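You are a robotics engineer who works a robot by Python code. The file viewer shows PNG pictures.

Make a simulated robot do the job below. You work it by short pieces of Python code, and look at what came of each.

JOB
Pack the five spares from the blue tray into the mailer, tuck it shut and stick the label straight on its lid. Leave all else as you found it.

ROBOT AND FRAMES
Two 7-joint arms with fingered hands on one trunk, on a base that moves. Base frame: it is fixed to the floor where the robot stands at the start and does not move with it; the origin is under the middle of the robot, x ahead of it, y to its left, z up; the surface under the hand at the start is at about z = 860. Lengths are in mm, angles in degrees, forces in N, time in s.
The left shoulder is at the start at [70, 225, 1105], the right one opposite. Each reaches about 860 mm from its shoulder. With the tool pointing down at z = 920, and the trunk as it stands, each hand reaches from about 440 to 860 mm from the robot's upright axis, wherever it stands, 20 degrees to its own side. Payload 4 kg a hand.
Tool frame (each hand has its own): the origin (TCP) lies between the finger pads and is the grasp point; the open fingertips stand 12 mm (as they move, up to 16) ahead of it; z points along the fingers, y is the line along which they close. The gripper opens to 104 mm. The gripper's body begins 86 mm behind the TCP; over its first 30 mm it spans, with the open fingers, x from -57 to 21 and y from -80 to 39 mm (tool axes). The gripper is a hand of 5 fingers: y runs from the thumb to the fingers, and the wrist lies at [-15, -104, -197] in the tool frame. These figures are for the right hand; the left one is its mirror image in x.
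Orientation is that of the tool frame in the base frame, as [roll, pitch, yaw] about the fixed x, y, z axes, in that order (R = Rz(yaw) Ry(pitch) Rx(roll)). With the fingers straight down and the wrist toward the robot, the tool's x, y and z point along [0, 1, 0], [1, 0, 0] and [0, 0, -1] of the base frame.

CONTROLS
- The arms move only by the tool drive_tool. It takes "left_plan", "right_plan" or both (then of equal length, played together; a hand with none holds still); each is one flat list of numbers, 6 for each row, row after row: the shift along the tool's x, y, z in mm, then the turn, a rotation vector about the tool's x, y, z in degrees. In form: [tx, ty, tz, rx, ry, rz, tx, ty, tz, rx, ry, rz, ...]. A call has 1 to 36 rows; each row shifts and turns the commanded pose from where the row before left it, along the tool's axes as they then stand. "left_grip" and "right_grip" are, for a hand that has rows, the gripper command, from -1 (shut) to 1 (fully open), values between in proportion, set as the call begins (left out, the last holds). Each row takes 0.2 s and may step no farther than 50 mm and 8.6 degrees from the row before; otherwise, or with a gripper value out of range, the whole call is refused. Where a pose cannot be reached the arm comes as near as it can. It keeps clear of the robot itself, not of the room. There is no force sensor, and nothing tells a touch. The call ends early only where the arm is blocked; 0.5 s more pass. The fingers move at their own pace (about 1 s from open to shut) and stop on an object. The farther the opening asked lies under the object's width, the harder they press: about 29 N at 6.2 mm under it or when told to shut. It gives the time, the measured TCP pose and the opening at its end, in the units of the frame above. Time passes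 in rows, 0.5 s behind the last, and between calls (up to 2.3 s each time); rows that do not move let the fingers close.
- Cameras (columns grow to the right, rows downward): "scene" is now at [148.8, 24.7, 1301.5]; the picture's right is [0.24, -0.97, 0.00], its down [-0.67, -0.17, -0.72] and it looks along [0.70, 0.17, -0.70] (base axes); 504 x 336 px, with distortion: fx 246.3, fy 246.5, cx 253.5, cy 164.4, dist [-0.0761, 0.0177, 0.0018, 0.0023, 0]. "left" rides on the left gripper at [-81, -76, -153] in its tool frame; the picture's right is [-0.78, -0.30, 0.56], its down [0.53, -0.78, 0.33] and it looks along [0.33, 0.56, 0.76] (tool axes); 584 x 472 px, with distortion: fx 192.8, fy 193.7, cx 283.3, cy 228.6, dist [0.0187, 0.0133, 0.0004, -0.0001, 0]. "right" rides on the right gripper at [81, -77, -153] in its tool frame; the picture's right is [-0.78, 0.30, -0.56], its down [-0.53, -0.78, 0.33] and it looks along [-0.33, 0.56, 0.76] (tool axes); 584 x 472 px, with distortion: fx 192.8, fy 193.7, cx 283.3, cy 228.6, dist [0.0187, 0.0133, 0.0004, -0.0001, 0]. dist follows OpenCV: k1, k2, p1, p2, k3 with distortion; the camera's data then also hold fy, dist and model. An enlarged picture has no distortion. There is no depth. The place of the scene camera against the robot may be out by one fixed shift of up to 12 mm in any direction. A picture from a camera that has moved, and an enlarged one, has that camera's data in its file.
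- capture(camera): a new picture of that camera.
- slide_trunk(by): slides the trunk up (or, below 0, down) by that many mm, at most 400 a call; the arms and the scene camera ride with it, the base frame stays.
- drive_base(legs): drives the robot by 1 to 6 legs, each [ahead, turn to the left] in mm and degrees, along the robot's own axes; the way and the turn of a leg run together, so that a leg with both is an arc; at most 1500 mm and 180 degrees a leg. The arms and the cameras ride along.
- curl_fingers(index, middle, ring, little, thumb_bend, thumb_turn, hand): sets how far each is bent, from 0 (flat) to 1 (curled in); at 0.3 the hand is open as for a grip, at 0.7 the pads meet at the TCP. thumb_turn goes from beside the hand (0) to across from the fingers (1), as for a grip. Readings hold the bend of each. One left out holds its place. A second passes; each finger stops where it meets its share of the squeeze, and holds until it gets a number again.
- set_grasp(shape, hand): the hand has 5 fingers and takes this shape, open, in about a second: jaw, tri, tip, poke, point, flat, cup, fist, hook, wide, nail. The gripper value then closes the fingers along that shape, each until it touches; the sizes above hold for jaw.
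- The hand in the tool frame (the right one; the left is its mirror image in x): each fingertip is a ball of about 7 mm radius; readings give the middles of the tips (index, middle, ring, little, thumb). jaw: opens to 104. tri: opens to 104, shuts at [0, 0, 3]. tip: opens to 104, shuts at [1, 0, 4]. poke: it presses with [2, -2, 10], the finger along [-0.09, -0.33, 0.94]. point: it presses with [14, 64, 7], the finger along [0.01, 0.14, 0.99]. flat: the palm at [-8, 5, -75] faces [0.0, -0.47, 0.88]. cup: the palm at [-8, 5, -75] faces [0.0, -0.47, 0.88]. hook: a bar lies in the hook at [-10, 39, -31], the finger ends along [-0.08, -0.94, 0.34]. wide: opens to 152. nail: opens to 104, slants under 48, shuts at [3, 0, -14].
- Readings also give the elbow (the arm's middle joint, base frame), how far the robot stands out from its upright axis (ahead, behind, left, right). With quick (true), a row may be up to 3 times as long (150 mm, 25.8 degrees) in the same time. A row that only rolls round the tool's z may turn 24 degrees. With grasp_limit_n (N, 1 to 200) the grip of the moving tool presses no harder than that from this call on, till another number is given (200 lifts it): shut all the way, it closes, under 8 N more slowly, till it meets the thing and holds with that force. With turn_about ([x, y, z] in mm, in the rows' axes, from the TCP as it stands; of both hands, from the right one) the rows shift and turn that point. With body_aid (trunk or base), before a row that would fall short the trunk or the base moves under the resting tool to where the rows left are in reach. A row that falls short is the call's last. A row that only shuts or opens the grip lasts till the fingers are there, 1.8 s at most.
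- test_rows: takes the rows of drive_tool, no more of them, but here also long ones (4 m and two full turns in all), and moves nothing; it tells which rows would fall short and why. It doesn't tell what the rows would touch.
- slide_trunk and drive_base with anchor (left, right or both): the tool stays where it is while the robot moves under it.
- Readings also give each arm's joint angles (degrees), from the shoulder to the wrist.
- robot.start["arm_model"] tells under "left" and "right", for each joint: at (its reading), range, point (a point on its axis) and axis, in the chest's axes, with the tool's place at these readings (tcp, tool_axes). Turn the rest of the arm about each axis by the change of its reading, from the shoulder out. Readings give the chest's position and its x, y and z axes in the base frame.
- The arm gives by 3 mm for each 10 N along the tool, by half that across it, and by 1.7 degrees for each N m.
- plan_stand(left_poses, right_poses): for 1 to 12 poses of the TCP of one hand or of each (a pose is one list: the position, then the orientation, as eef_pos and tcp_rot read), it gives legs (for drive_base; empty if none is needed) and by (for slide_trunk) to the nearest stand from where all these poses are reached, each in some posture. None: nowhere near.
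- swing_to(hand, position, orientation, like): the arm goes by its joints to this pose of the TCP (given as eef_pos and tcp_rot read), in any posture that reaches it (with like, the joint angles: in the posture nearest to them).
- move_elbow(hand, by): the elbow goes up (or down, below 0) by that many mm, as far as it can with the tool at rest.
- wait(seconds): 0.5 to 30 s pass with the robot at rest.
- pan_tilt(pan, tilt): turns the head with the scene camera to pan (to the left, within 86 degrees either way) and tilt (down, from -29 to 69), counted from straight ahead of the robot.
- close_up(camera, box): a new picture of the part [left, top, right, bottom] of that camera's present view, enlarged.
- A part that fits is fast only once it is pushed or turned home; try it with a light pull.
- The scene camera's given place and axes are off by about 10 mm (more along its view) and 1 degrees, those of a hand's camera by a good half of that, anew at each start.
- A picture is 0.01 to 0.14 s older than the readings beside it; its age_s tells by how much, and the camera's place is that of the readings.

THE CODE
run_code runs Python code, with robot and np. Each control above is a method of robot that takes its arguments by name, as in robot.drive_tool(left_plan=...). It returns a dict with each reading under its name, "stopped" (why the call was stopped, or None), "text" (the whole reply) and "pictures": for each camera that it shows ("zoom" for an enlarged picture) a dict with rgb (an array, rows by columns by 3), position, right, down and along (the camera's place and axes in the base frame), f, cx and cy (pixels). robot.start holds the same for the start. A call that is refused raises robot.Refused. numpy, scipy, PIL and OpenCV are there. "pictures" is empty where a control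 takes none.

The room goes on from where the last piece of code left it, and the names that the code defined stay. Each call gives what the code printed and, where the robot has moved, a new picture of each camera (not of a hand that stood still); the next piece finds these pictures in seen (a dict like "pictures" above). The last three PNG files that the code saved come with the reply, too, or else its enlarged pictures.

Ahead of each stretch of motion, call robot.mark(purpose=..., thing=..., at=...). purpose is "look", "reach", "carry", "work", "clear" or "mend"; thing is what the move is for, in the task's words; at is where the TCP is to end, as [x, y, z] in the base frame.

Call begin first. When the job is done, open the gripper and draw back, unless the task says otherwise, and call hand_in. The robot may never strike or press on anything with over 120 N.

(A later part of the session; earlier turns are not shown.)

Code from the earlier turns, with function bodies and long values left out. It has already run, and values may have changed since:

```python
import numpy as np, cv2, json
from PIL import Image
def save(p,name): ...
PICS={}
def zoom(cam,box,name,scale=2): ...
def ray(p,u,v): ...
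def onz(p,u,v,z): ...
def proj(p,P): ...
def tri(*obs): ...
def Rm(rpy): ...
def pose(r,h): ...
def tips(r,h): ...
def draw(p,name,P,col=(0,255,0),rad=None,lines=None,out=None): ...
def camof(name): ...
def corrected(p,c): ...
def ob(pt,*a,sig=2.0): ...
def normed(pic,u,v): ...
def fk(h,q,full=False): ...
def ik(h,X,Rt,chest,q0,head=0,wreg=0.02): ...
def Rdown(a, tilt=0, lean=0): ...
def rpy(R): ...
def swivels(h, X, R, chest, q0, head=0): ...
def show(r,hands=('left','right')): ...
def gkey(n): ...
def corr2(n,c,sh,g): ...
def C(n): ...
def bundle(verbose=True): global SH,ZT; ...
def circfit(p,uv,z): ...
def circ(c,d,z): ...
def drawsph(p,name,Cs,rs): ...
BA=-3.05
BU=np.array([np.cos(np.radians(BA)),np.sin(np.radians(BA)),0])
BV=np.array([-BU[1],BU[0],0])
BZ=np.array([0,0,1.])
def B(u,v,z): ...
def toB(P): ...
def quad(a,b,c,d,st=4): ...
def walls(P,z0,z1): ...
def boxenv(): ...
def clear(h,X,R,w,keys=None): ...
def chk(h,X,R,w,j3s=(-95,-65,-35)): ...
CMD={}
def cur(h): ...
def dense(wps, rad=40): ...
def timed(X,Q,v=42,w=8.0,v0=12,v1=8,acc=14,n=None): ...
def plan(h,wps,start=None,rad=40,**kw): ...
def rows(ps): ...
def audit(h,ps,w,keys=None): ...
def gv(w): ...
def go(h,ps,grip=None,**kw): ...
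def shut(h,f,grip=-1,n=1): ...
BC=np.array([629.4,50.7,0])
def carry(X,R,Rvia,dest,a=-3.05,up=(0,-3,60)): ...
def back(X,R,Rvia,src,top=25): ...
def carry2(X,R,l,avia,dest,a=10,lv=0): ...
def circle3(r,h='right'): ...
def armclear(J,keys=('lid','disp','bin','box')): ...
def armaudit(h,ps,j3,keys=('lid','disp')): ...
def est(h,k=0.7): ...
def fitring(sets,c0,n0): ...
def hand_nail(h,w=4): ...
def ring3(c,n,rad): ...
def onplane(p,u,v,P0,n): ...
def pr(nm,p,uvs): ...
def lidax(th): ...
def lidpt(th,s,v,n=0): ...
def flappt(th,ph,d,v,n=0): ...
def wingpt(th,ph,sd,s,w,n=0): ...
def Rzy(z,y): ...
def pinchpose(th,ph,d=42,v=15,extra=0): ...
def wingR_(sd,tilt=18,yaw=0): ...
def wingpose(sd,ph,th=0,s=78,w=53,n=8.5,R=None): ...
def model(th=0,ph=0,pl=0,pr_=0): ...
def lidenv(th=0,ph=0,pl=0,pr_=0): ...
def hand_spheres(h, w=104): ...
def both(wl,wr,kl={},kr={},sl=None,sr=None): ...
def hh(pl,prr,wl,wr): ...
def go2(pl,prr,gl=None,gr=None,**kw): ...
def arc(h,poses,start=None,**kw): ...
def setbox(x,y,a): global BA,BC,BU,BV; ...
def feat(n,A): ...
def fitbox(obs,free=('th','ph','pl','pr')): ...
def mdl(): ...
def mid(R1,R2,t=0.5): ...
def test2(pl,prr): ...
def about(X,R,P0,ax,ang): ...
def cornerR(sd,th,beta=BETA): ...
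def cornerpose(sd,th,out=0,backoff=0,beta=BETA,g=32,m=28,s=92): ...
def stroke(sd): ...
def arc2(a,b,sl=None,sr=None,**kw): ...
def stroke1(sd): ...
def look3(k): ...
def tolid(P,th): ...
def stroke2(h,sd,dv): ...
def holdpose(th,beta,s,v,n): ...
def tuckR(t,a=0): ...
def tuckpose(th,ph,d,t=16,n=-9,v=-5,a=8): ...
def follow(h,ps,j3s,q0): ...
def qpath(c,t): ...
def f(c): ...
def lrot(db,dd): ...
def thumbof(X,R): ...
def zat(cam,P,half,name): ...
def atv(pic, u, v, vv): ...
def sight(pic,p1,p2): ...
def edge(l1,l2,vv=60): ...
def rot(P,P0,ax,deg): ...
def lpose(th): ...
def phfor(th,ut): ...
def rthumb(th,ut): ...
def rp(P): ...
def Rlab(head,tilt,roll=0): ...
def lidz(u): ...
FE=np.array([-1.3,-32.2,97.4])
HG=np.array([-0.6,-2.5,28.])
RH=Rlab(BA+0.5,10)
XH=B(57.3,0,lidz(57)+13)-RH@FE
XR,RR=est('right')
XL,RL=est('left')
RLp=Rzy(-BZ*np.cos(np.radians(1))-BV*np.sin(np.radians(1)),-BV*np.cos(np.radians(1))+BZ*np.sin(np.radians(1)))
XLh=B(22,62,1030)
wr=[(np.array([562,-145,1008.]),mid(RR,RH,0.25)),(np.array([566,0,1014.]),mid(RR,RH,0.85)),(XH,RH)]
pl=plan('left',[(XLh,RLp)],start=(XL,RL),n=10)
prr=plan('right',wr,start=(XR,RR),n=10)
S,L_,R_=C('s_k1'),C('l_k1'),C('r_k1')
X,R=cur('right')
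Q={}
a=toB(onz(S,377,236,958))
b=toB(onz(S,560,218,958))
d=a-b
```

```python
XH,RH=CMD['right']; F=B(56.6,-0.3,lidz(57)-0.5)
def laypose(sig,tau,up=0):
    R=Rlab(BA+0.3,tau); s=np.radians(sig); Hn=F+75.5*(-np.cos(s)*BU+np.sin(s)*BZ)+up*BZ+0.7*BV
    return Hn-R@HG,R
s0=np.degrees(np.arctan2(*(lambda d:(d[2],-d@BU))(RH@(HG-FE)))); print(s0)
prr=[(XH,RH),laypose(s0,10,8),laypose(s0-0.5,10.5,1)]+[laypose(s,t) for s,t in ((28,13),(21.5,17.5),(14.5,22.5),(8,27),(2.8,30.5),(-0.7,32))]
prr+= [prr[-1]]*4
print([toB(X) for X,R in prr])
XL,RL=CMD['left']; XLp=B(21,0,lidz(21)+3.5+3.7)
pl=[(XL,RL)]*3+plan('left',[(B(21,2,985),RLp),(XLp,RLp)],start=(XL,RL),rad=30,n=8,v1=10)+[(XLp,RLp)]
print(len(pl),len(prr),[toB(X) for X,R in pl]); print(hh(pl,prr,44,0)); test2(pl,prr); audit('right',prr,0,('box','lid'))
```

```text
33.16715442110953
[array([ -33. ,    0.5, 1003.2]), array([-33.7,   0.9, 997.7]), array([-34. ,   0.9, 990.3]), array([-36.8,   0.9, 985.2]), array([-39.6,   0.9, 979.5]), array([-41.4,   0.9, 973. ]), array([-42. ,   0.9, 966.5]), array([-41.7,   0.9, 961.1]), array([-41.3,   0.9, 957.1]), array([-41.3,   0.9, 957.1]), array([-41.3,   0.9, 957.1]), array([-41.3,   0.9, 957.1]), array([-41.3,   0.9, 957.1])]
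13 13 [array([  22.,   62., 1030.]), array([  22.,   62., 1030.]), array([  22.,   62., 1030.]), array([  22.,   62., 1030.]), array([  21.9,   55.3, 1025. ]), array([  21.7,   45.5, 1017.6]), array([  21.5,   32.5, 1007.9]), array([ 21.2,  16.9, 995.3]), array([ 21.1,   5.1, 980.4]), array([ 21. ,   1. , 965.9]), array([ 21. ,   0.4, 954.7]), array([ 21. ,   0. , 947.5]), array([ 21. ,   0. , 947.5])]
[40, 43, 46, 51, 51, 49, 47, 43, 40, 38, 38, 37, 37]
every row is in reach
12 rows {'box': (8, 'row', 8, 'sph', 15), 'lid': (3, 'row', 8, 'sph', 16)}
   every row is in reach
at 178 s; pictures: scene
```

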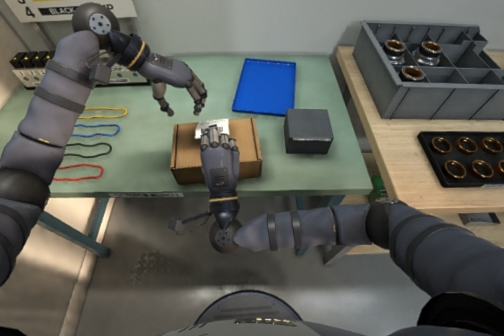

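```python
prr=prr[:10]
pl=[(XL,RL)]*2+plan('left',[(B(21,4,992),RLp),(B(21,0,964),RLp)],start=(XL,RL),rad=30,n=7)
print(len(pl),len(prr),hh(pl,prr,44,0))
robot.mark(purpose='carry',thing='label',at=[float(x) for x in prr[-1][0]])
r=go2(pl,prr); print(r['right_fingertips'],[toB(t) for t in tips(r,'left')])
zoom('scene',[160,85,280,190],'s_k2'); zat('left',B(-5,0,945),110,'l_k2'); zat('right',B(-10,10,945),105,'r_k2')
```

```text
10 10 [40, 43, 46, 45, 44, 44, 41, 40, 38, 38]
t 180.7 stopped None
left [622.0, 50.6, 963.3] [179.2, -0.1, 3.0] w 43.9 q [48.9, 18.8, -38.7, 82.9, 71.9, -86.4, -46.2] elb [385.3, 318.9, 1056.4]
right [559.5, 48.1, 957.7] [122.1, -0.1, 93.6] w 0.3 q [35.0, 14.9, -89.4, 105.2, -59.7, -86.4, 89.9] elb [327.0, -291.1, 986.3]
   err L [ 0.4 -1.3 -0.7] R [ 0.2 -1.2  0.6]
[[9.2, 3.7, 4.4], [-9.5, 5.0, 4.3], [-24.7, -4.2, -65.5], [-36.8, -5.5, -70.9], [-0.3, -6.6, 2.4]] [array([ 15.9, -30.1, 959.8]), array([ 32.4, -30.1, 960.2]), array([ 48.2, -31.3, 963.7]), array([ 63.9, -33.4, 976. ]), array([ 21.6,  28.9, 959.6])]
at 181 s; pictures: scene, right, left, s_k2.png, l_k2.png, r_k2.png
```

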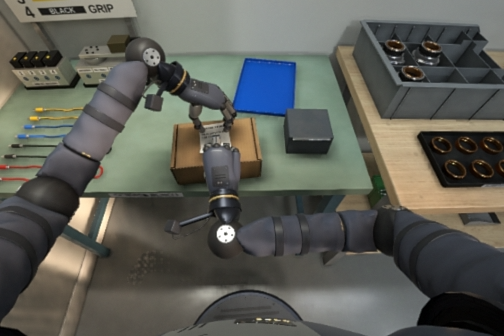

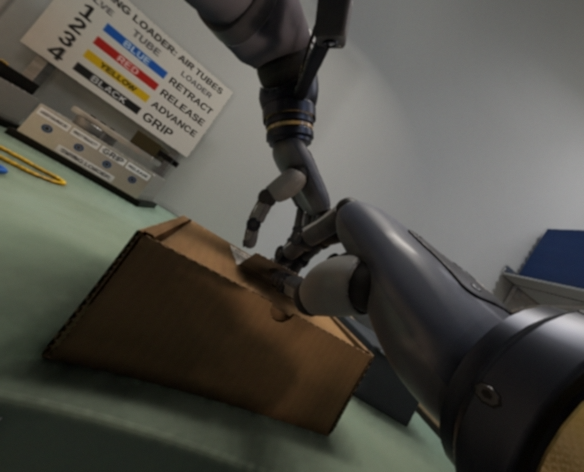

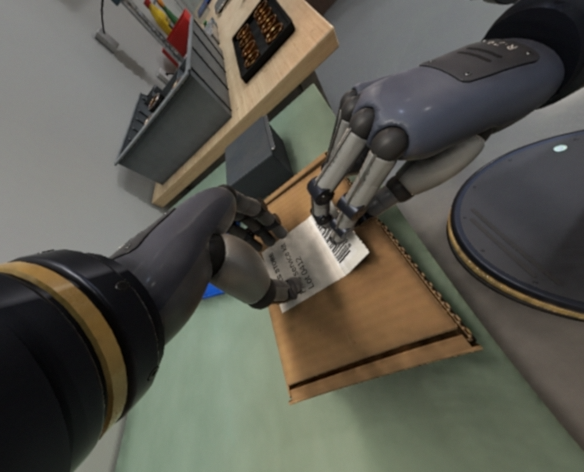

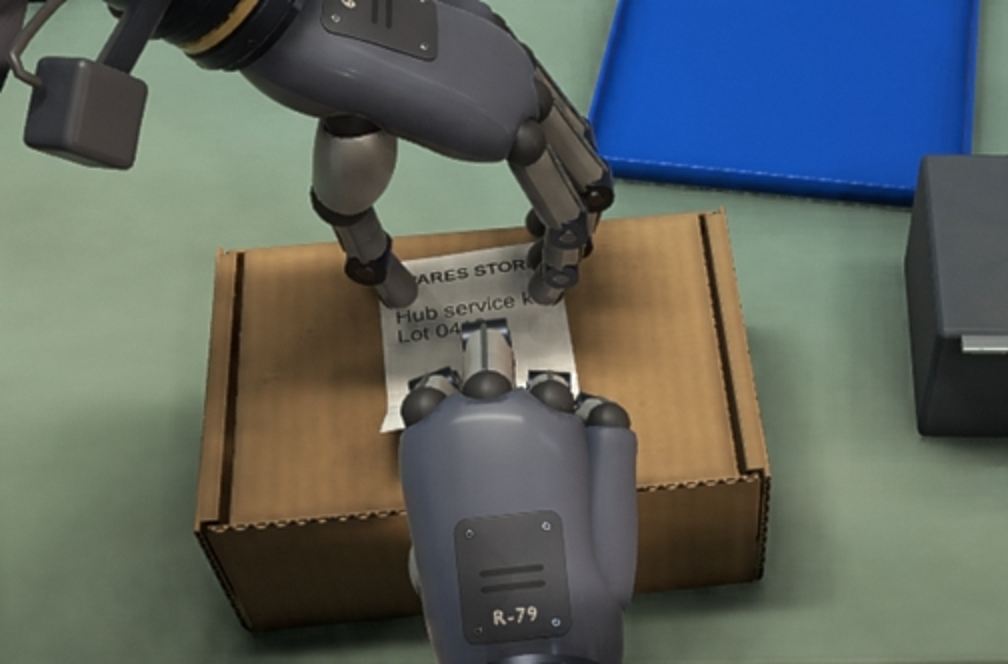

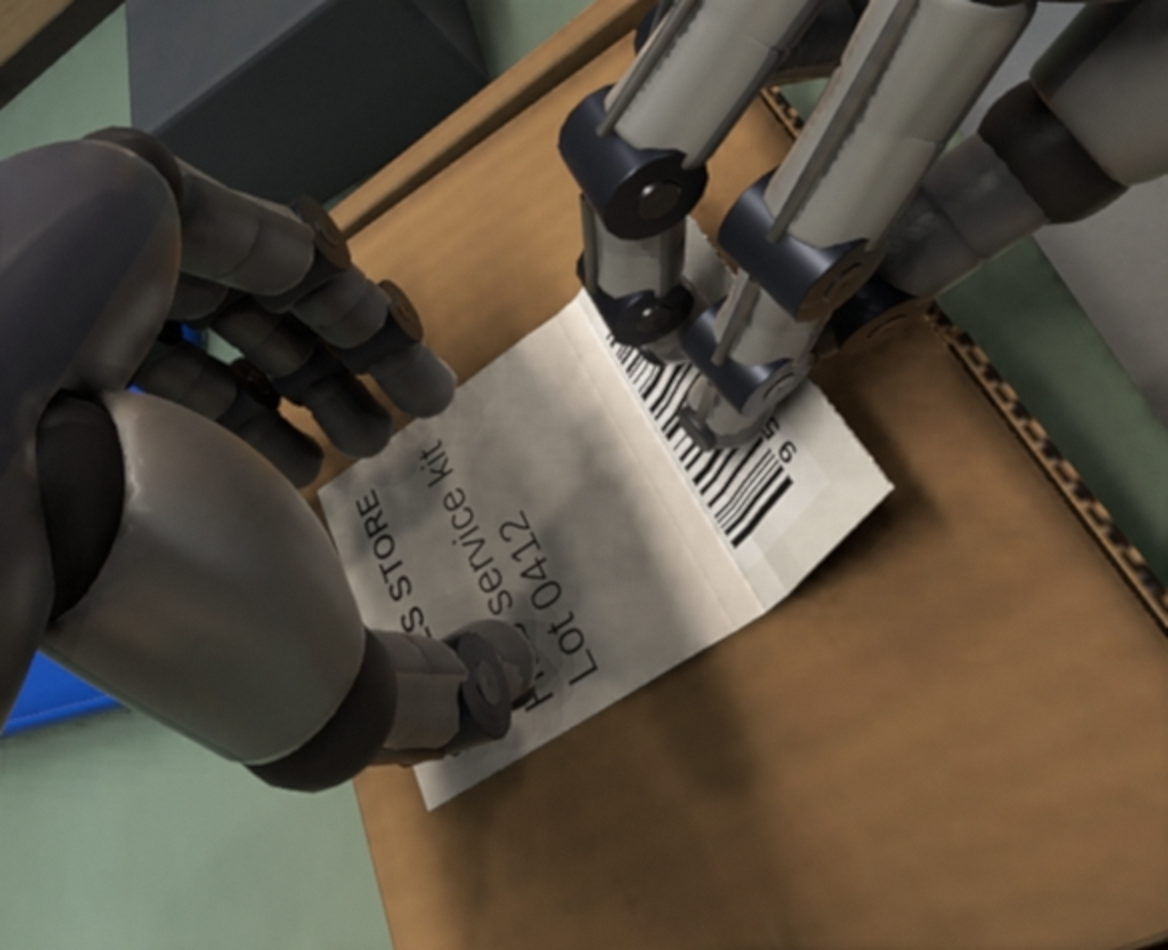

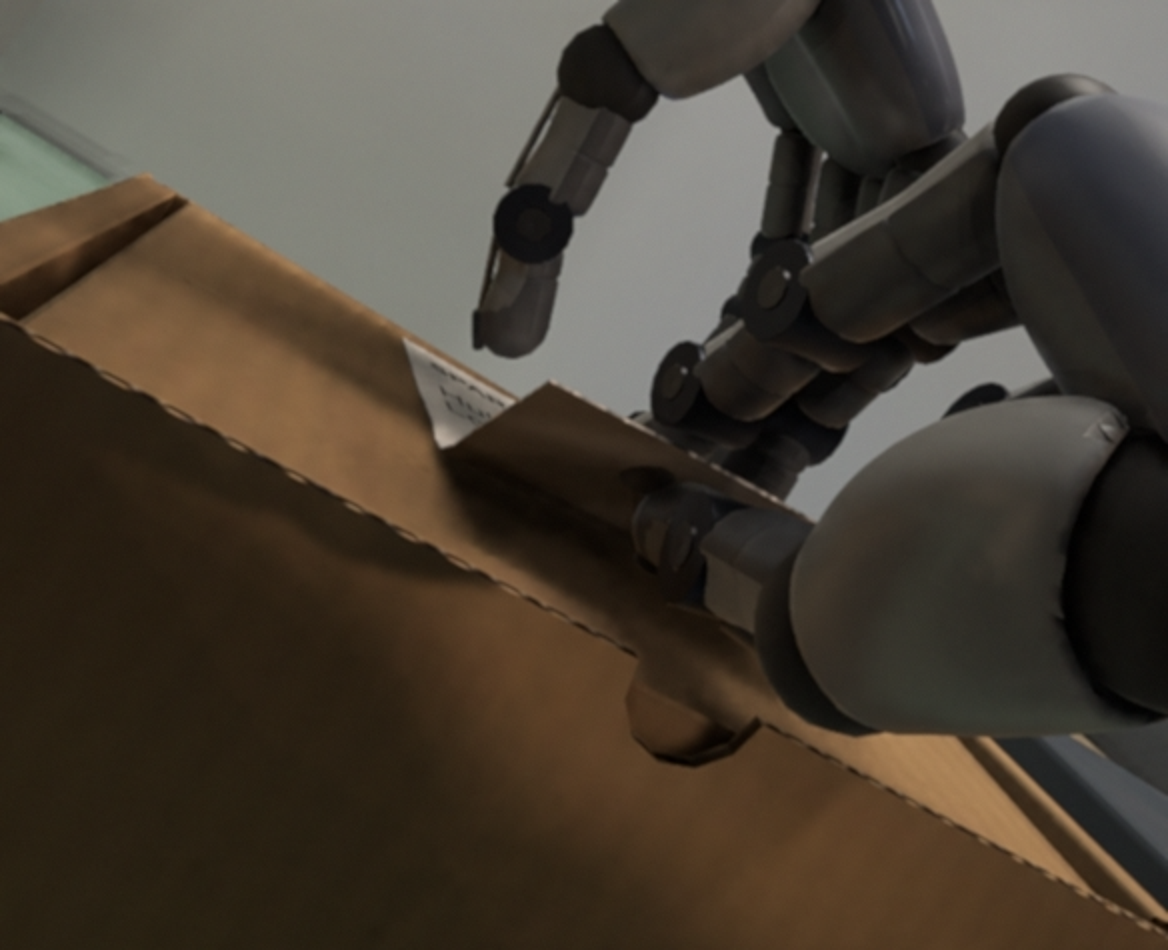

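```python
S,L_,R_=C('s_k2'),C('l_k2'),C('r_k2')
def ang(a,b): d=b-a; return np.round(np.degrees(np.arctan2(d[1],d[0])),2)
TLl=toB(onz(L_,429,811,941.7));TRl=toB(onz(L_,318,489,941.7));HLl=toB(onz(L_,765,611,940));HRl=toB(onz(L_,584,289,940))
print('left cam',TLl,TRl,HLl,HRl,'yaw far',ang(TRl,TLl)-90,'hinge',ang(HRl,HLl)-90,'sides',ang(HLl,TLl),ang(HRl,TRl))
a=toB(onz(L_,762,92,940));b=toB(onz(L_,1166,622,940));print('front wall',a,b,ang(a,b)-90)
a=toB(onz(L_,355,780,942));b=toB(onz(L_,396,948,942));print('back',a,b,ang(a,b)-90)
a=toB(onz(L_,640,0,941));b=toB(onz(L_,345,218,941));print('right wall',a,b,ang(a,b))
print('tri TL',toB(tri((L_,429,811),(R_,403,338))[0]),'HL',toB(tri((L_,765,611),(R_,440,449),(S,387,405))[0]),'BL',toB(tri((L_,894,487),(R_,550,380),(S,380,432))[0]))
zoom('scene',[198,112,236,158],'s_k3'); zoom('left',[225,170,495,410],'l_k3')
```

```text
left cam [ 53.5  40.6 941.7] [ 58.6 -36.7 941.7] [-22.1  36.1 940. ] [-19.8 -42.1 940. ] yaw far 3.760000000000005 hinge 1.6899999999999977 sides 3.39 3.92
front wall [-72.2 -57.9 940. ] [-72.   63.2 940. ] -0.060000000000002274
back [ 68.3  28.5 942. ] [ 68.5  59.9 942. ] -0.4000000000000057
right wall [ -63.2 -100.9  941. ] [  28.3 -104.7  941. ] -2.42
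tri TL [ 53.5  42.4 941.7] HL [-21.4  37.8 940.1] BL [-51.7  37.1 963.1]
at 181 s; pictures: s_k3.png, l_k3.png
```

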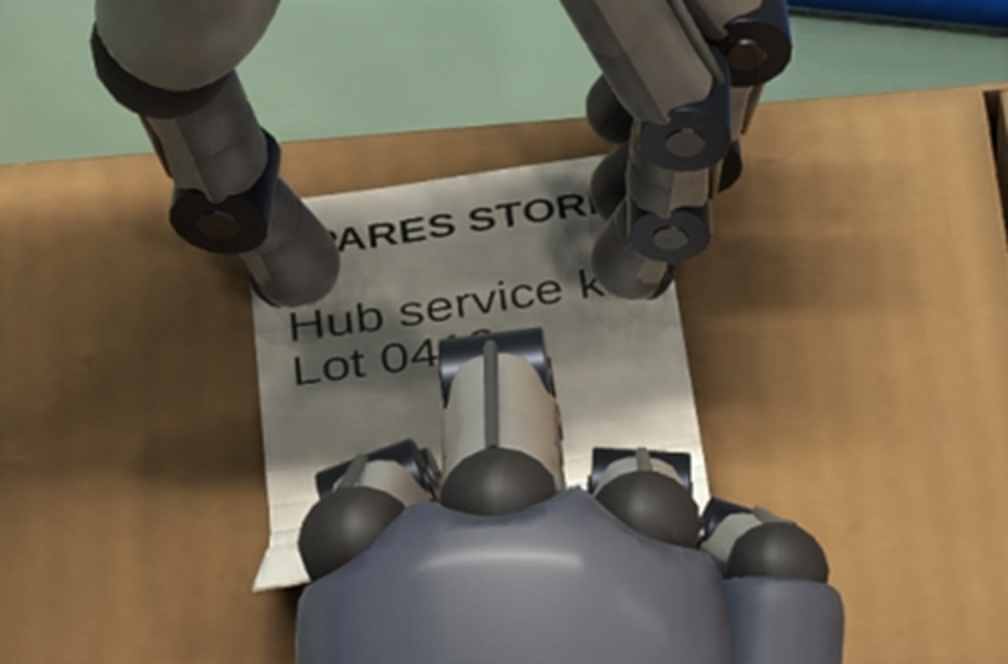

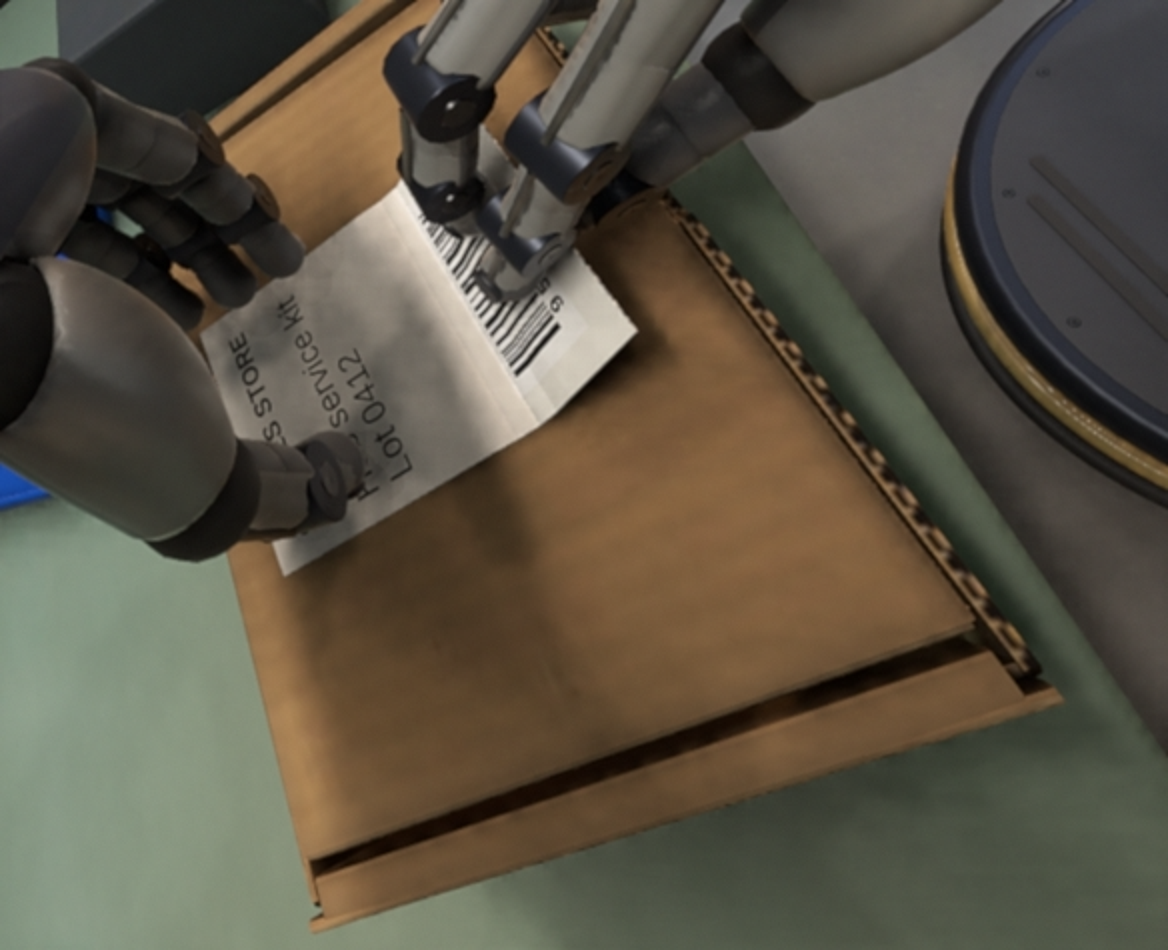

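```python
L3=C('l_k3')
a=toB(onz(L3,975,625,937));b=toB(onz(L3,311,862,942));print('lid left edge',a,b,ang(a,b))
a=toB(onz(L3,545,421,940));b=toB(onz(L3,285,576,941.7));print('label left edge',a,b,ang(a,b))
S3=C('s_k3'); a=toB(onz(S3,590,157,941.7));b=toB(onz(S3,305,198,941.7)); print('scene far',a,b,ang(a,b)-90)
a=toB(onz(S3,980,86,942));b=toB(onz(S3,0,165,942)); print('scene back',a,b,ang(a,b)-90)
X,R=cur('right'); print('BL tool',R.T@(B(-51.7,37.1,963.1)-X))
XR,RR=CMD['right']; pv=B(15,0,940)
ps=[(XR,RR)]+[about(XR+BZ*up,RR,pv,BZ,a) for a,up in ((-1.0,0.8),(-2.7,0.8),(-3.7,0))]
robot.mark(purpose='work',thing='label: set it straight',at=[float(x) for x in ps[-1][0]])
r=go('right',ps)
zoom('scene',[198,112,236,158],'s_k4'); zoom('left',[225,170,495,410],'l_k4')
```

```text
lid left edge [-70.4  96.8 937. ] [ 66.9  96.9 942. ] 0.04
label left edge [-23.7  35.9 940. ] [ 53.3  40.5 941.7] 3.42
scene far [ 59.1 -22.9 941.7] [ 54.9  30.  941.7] 4.519999999999996
scene back [ 68.6 -97.6 942. ] [ 69.7  86.1 942. ] -0.3400000000000034
BL tool [ 37.5  -0.9 -11.5]
t 181.8 stopped None
right [560.0, 52.7, 958.2] [122.0, -0.2, 89.8] w 0.3 q [34.0, 11.8, -88.5, 102.8, -60.7, -89.5, 88.6] elb [322.5, -272.5, 980.0]
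   tips [[8.6, 3.4, 4.6], [-9.7, 6.1, 3.7], [-24.7, -4.2, -65.5], [-36.8, -5.5, -70.9], [-0.3, -6.6, 2.4]]  err [ 0.7 -0.2  1.1]
at 182 s; pictures: scene, right, s_k4.png, l_k4.png
```

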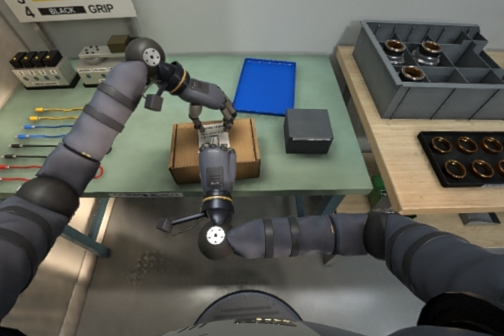

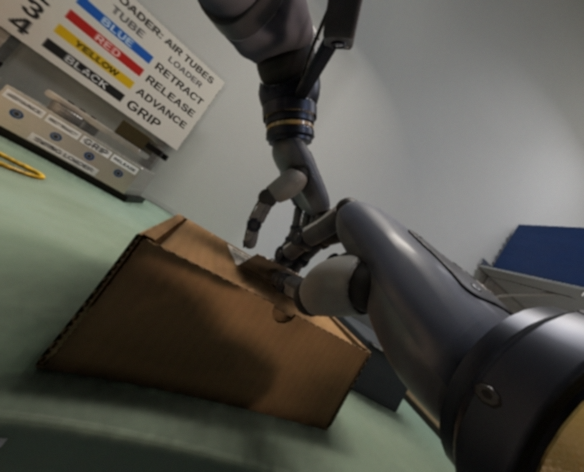

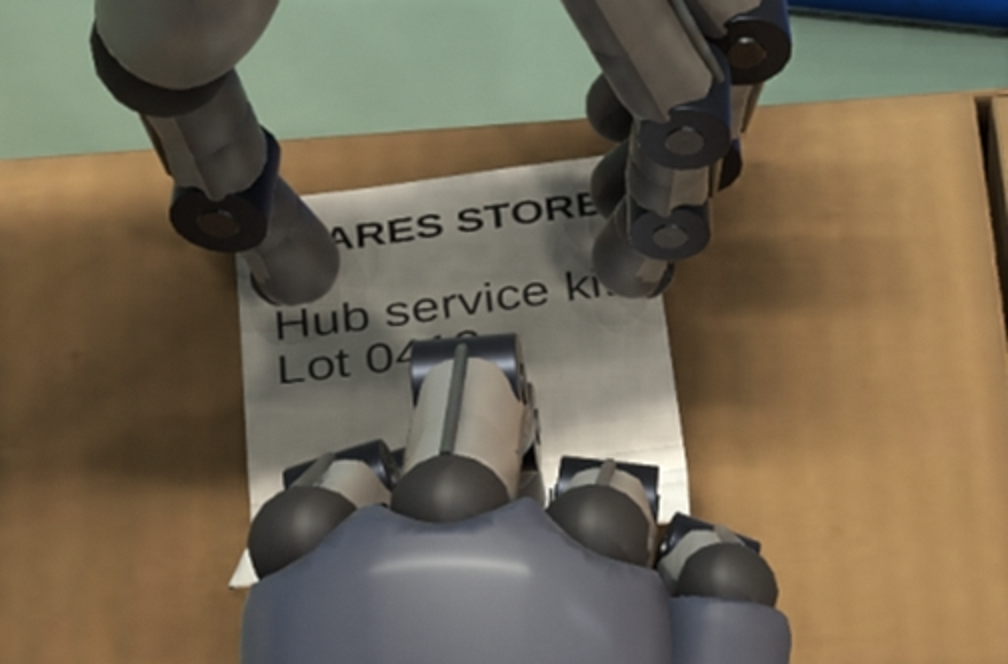

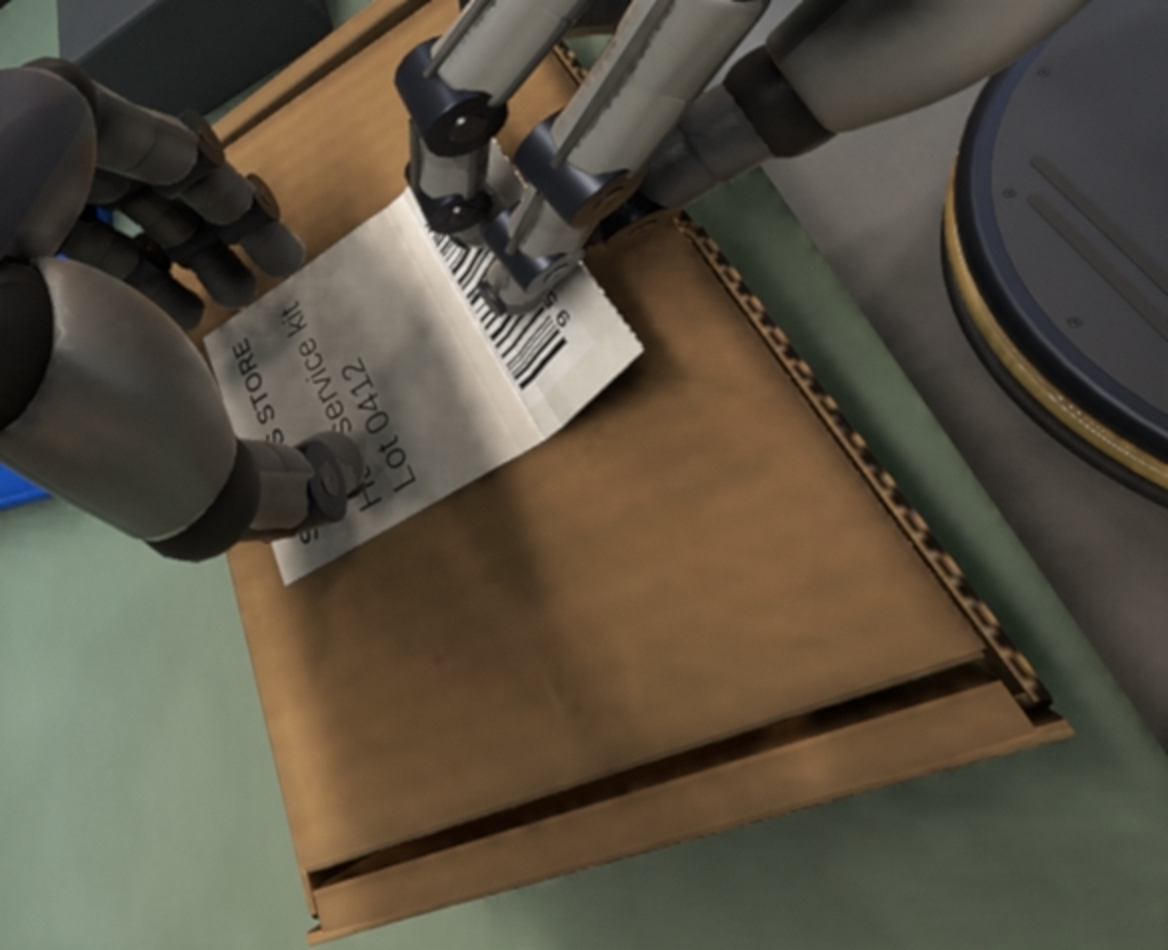

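```python
L4=C('l_k4');S4=C('s_k4')
a=toB(onz(L4,986,650,937));b=toB(onz(L4,309,875,942));print('lid left edge',a,b,ang(a,b))
a=toB(onz(L4,543,440,939));b=toB(onz(L4,286,586,941.7));print('label left edge',a,b,ang(a,b))
a=toB(onz(L4,408,188,939));b=toB(onz(L4,204,338,941.7));print('label right edge',a,b,ang(a,b))
a=toB(onz(L4,204,338,941.7));b=toB(onz(L4,286,586,941.7));print('label far edge',a,b,ang(a,b)-90)
a=toB(onz(L4,228,556,942));b=toB(onz(L4,309,875,942));print('lid back edge',a,b,ang(a,b)-90)
a=toB(onz(S4,590,159,941.7));b=toB(onz(S4,305,196,941.7)); print('scene far',a,b,ang(a,b)-90)
a=toB(onz(S4,972,92,942));b=toB(onz(S4,0,160,942)); print('scene back',a,b,ang(a,b)-90)
# rectified top views
def rect(pic,name,z=lambda u:lidz(u),sc=4):
    q=C(pic); us=np.arange(90,-90,-1/sc); vs=np.arange(125,-125,-1/sc); U,V=np.meshgrid(us,vs,indexing='ij')
    P=np.array(BC)[None,None]*[1,1,0]+U[...,None]*BU+V[...,None]*BV+z(U)[...,None]*BZ
    uv=proj(q,P.reshape(-1,3)).reshape(U.shape+(2,))/q.get('scale',1)
    im=cv2.remap(np.asarray(PICS[pic]['rgb']).astype(np.uint8),uv[...,0].astype(np.float32),uv[...,1].astype(np.float32),cv2.INTER_CUBIC)
    Image.fromarray(im).save(name+'.png'); return im
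import cv2
rect('l_k4','rect_l'); zoom('scene',[160,100,275,185],'s_k5'); rect('s_k5','rect_s');
```

```text
lid left edge [-69.4 100.4 937. ] [ 68.5  98.9 942. ] -0.61
label left edge [-20.9  39.1 939. ] [ 54.   42.7 941.7] 2.77
label right edge [-20.  -39.7 939. ] [ 58.  -34.3 941.7] 3.91
label far edge [ 58.  -34.3 941.7] [ 54.   42.7 941.7] 2.9599999999999937
lid back edge [ 68.9  29.1 942. ] [ 68.5  98.9 942. ] 0.3199999999999932
scene far [ 58.6 -23.  941.7] [ 55.5  29.9 941.7] 3.430000000000007
scene back [ 67.2 -95.9 942. ] [ 71.   86.1 942. ] -1.1899999999999977
at 182 s; pictures: rect_l.png, s_k5.png, rect_s.png
```

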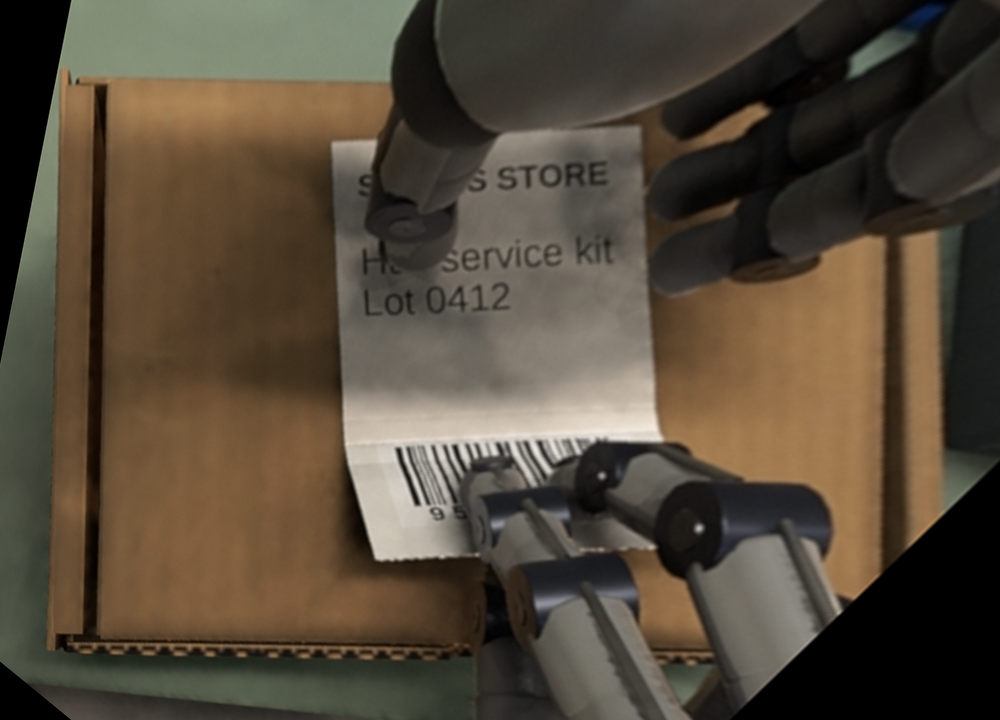

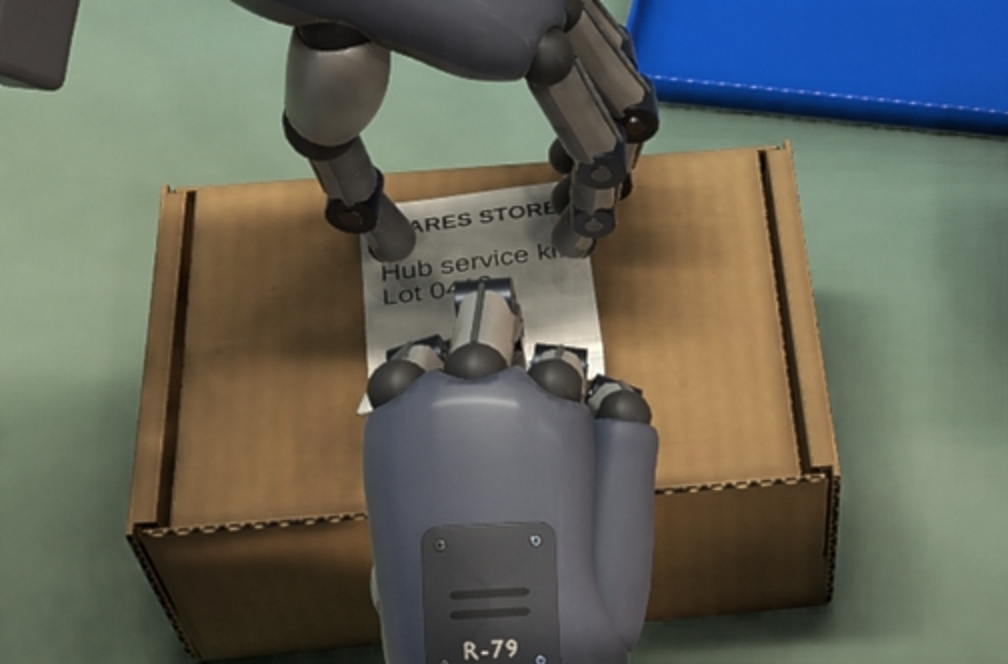

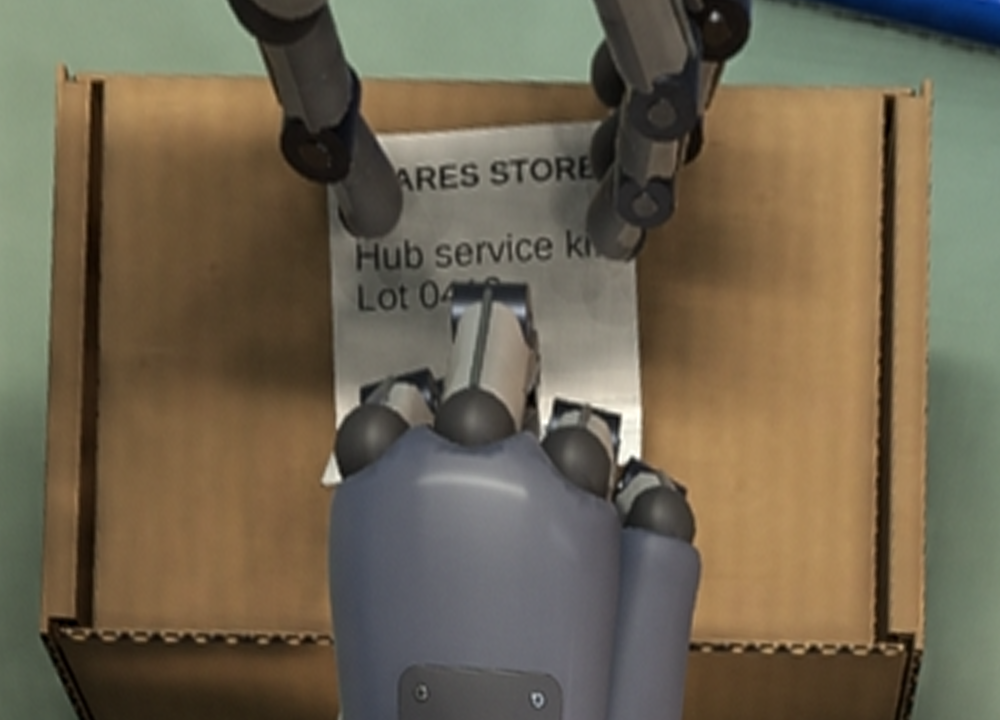

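```python
XL,RL=CMD['left']; Xp=B(21,2.5,947.3)
ps=[(XL,RL),(B(21,1.5,957),RL),(B(21,2.5,950.5),RL),(Xp,RL),(Xp,RL),(Xp,RL)]
robot.mark(purpose='work',thing='label: press it on',at=[float(x) for x in Xp])
r=go('left',ps); print([toB(t) for t in tips(r,'left')],r['left_bend'])
XR,RR=CMD['right']; y,z=RR[:,1],RR[:,2]
XE=np.array([478,-20,1012.])
ps=[(XR,RR),(XR+y*2.5,RR),(XR+y*4-z*1,RR)]+plan('right',[(XR+y*4-z*24,RR),(XE,RR)],start=(XR+y*4-z*1,RR),rad=14,n=7)[1:]
audit('right',ps,12,('box','lid')); print([toB(p[0]) for p in ps])
zoom('left',[225,170,495,410],'l_m0'); zat('right',B(-10,10,945),105,'r_m0')
```

```text
t 183.0 stopped None
left [620.2, 52.5, 952.4] [179.1, -0.2, 2.9] w 44.5 q [47.6, 19.1, -38.9, 82.7, 71.6, -85.2, -47.5] elb [382.0, 322.9, 1051.1]
   tips [[-5.4, 28.8, 3.9], [11.1, 28.7, 3.5], [26.9, 29.9, 0.1], [42.7, 32.1, -12.2], [0.1, -30.2, 3.3]]  err [-1.2 -1.9  5.1]
[array([ 14.1, -28.1, 948.9]), array([ 30.6, -28.1, 949.4]), array([ 46.4, -29.3, 952.9]), array([ 62.2, -31.4, 965.3]), array([ 19.9,  30.8, 948.6])] [0.54, 0.53, 0.53, 0.53, 0.53, 1.0]
9 rows {'box': (3, 'row', 0, 'sph', 15), 'lid': (-2, 'row', 0, 'sph', 16)}
   every row is in reach
[array([-41.1,   4.5, 957.1]), array([-39.8,   4.4, 959.2]), array([-39.9,   4.4, 961. ]), array([-49.5,   5. , 967. ]), array([-63.8,   0.3, 975.7]), array([-79.7, -15.4, 985. ]), array([-97.2, -33.6, 995.1]), array([-111.1,  -47.9, 1003.2]), array([-120.8,  -58. , 1008.8]), array([-126.4,  -63.7, 1012. ])]
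at 183 s; pictures: scene, left, l_m0.png, r_m0.png
```

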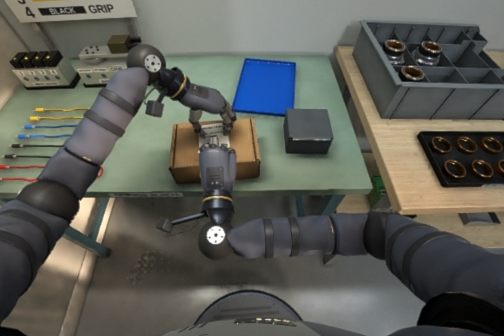

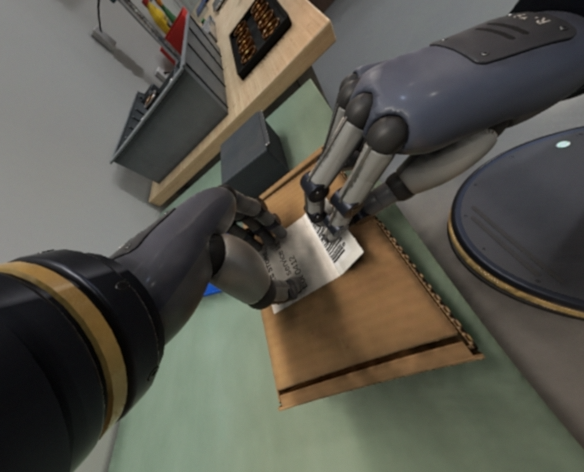

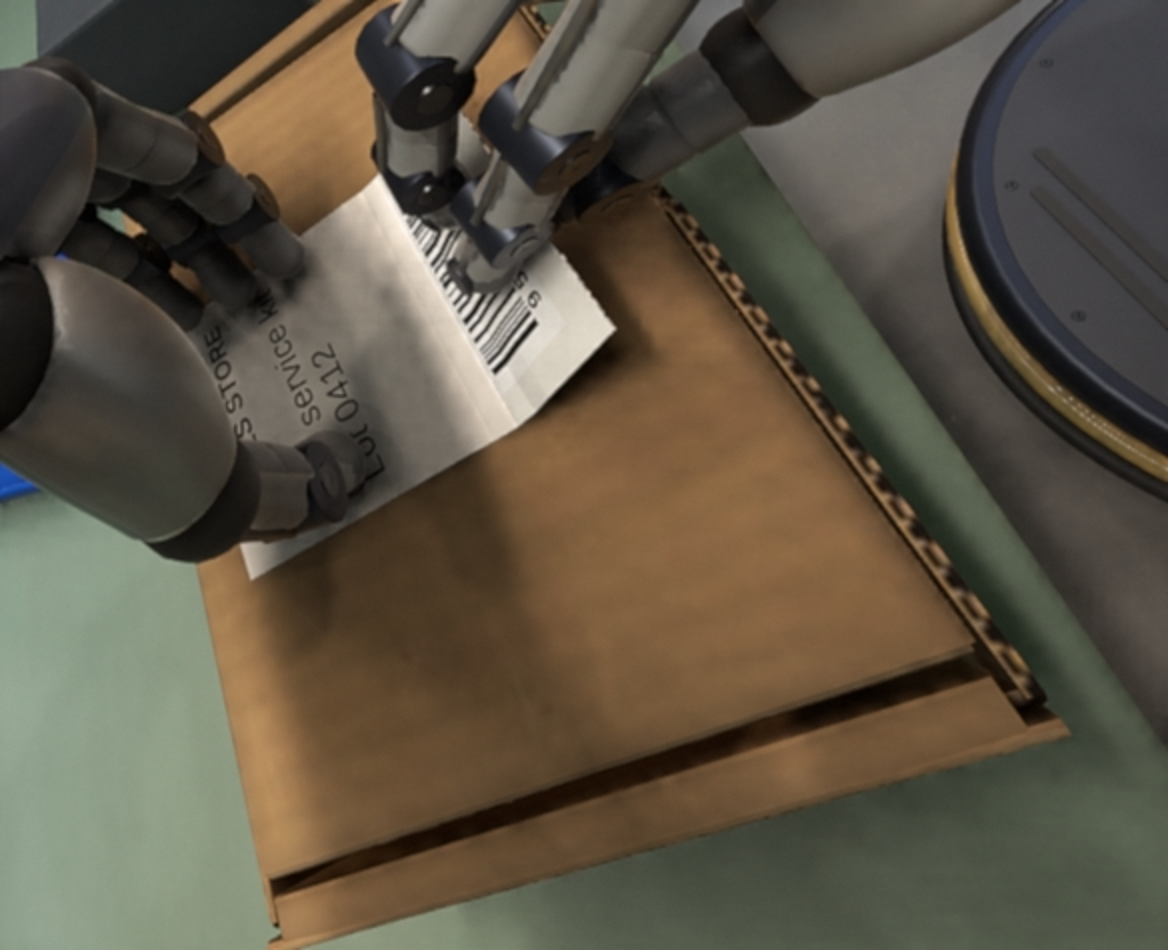

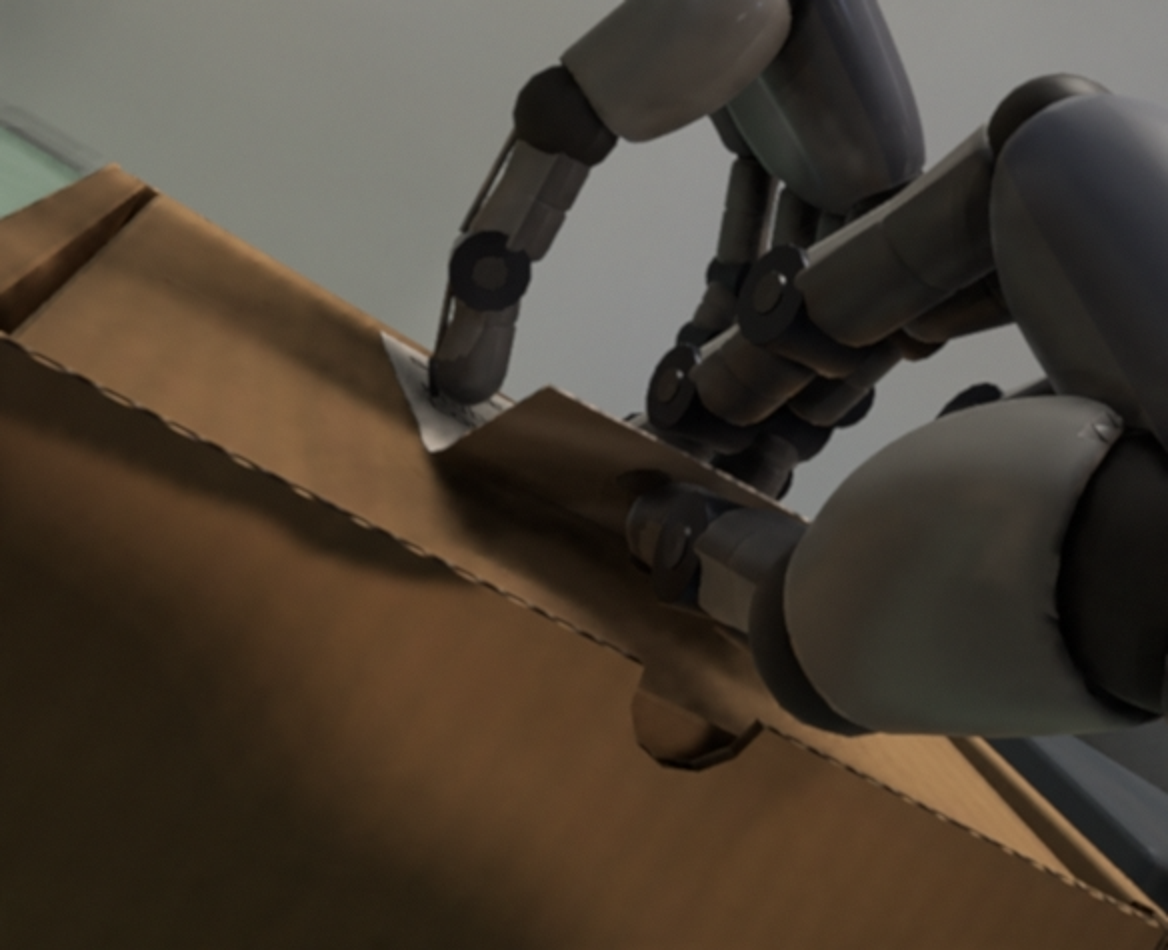

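```python
robot.mark(purpose='clear',thing='label',at=[float(x) for x in XE])
r=go('right',ps,gv(13))
zoom('left',[225,170,495,410],'l_m1'); zat('right',B(-20,10,942),70,'r_m1'); zoom('scene',[160,100,275,185],'s_m1')
```

```text
t 185.3 stopped None
right [480.3, -18.9, 1013.2] [121.9, -0.2, 90.1] w 12.8 q [29.8, 23.9, -91.7, 128.3, -67.0, -97.4, 77.6] elb [294.1, -341.3, 985.8]
   tips [[8.1, 12.5, 4.2], [-8.8, 14.1, 4.9], [-24.6, -7.2, -55.0], [-35.9, -8.8, -61.3], [0.0, -14.7, 1.9]]  err [2.3 1.1 1.2]
at 185 s; pictures: scene, right, left, l_m1.png, r_m1.png, s_m1.png
```

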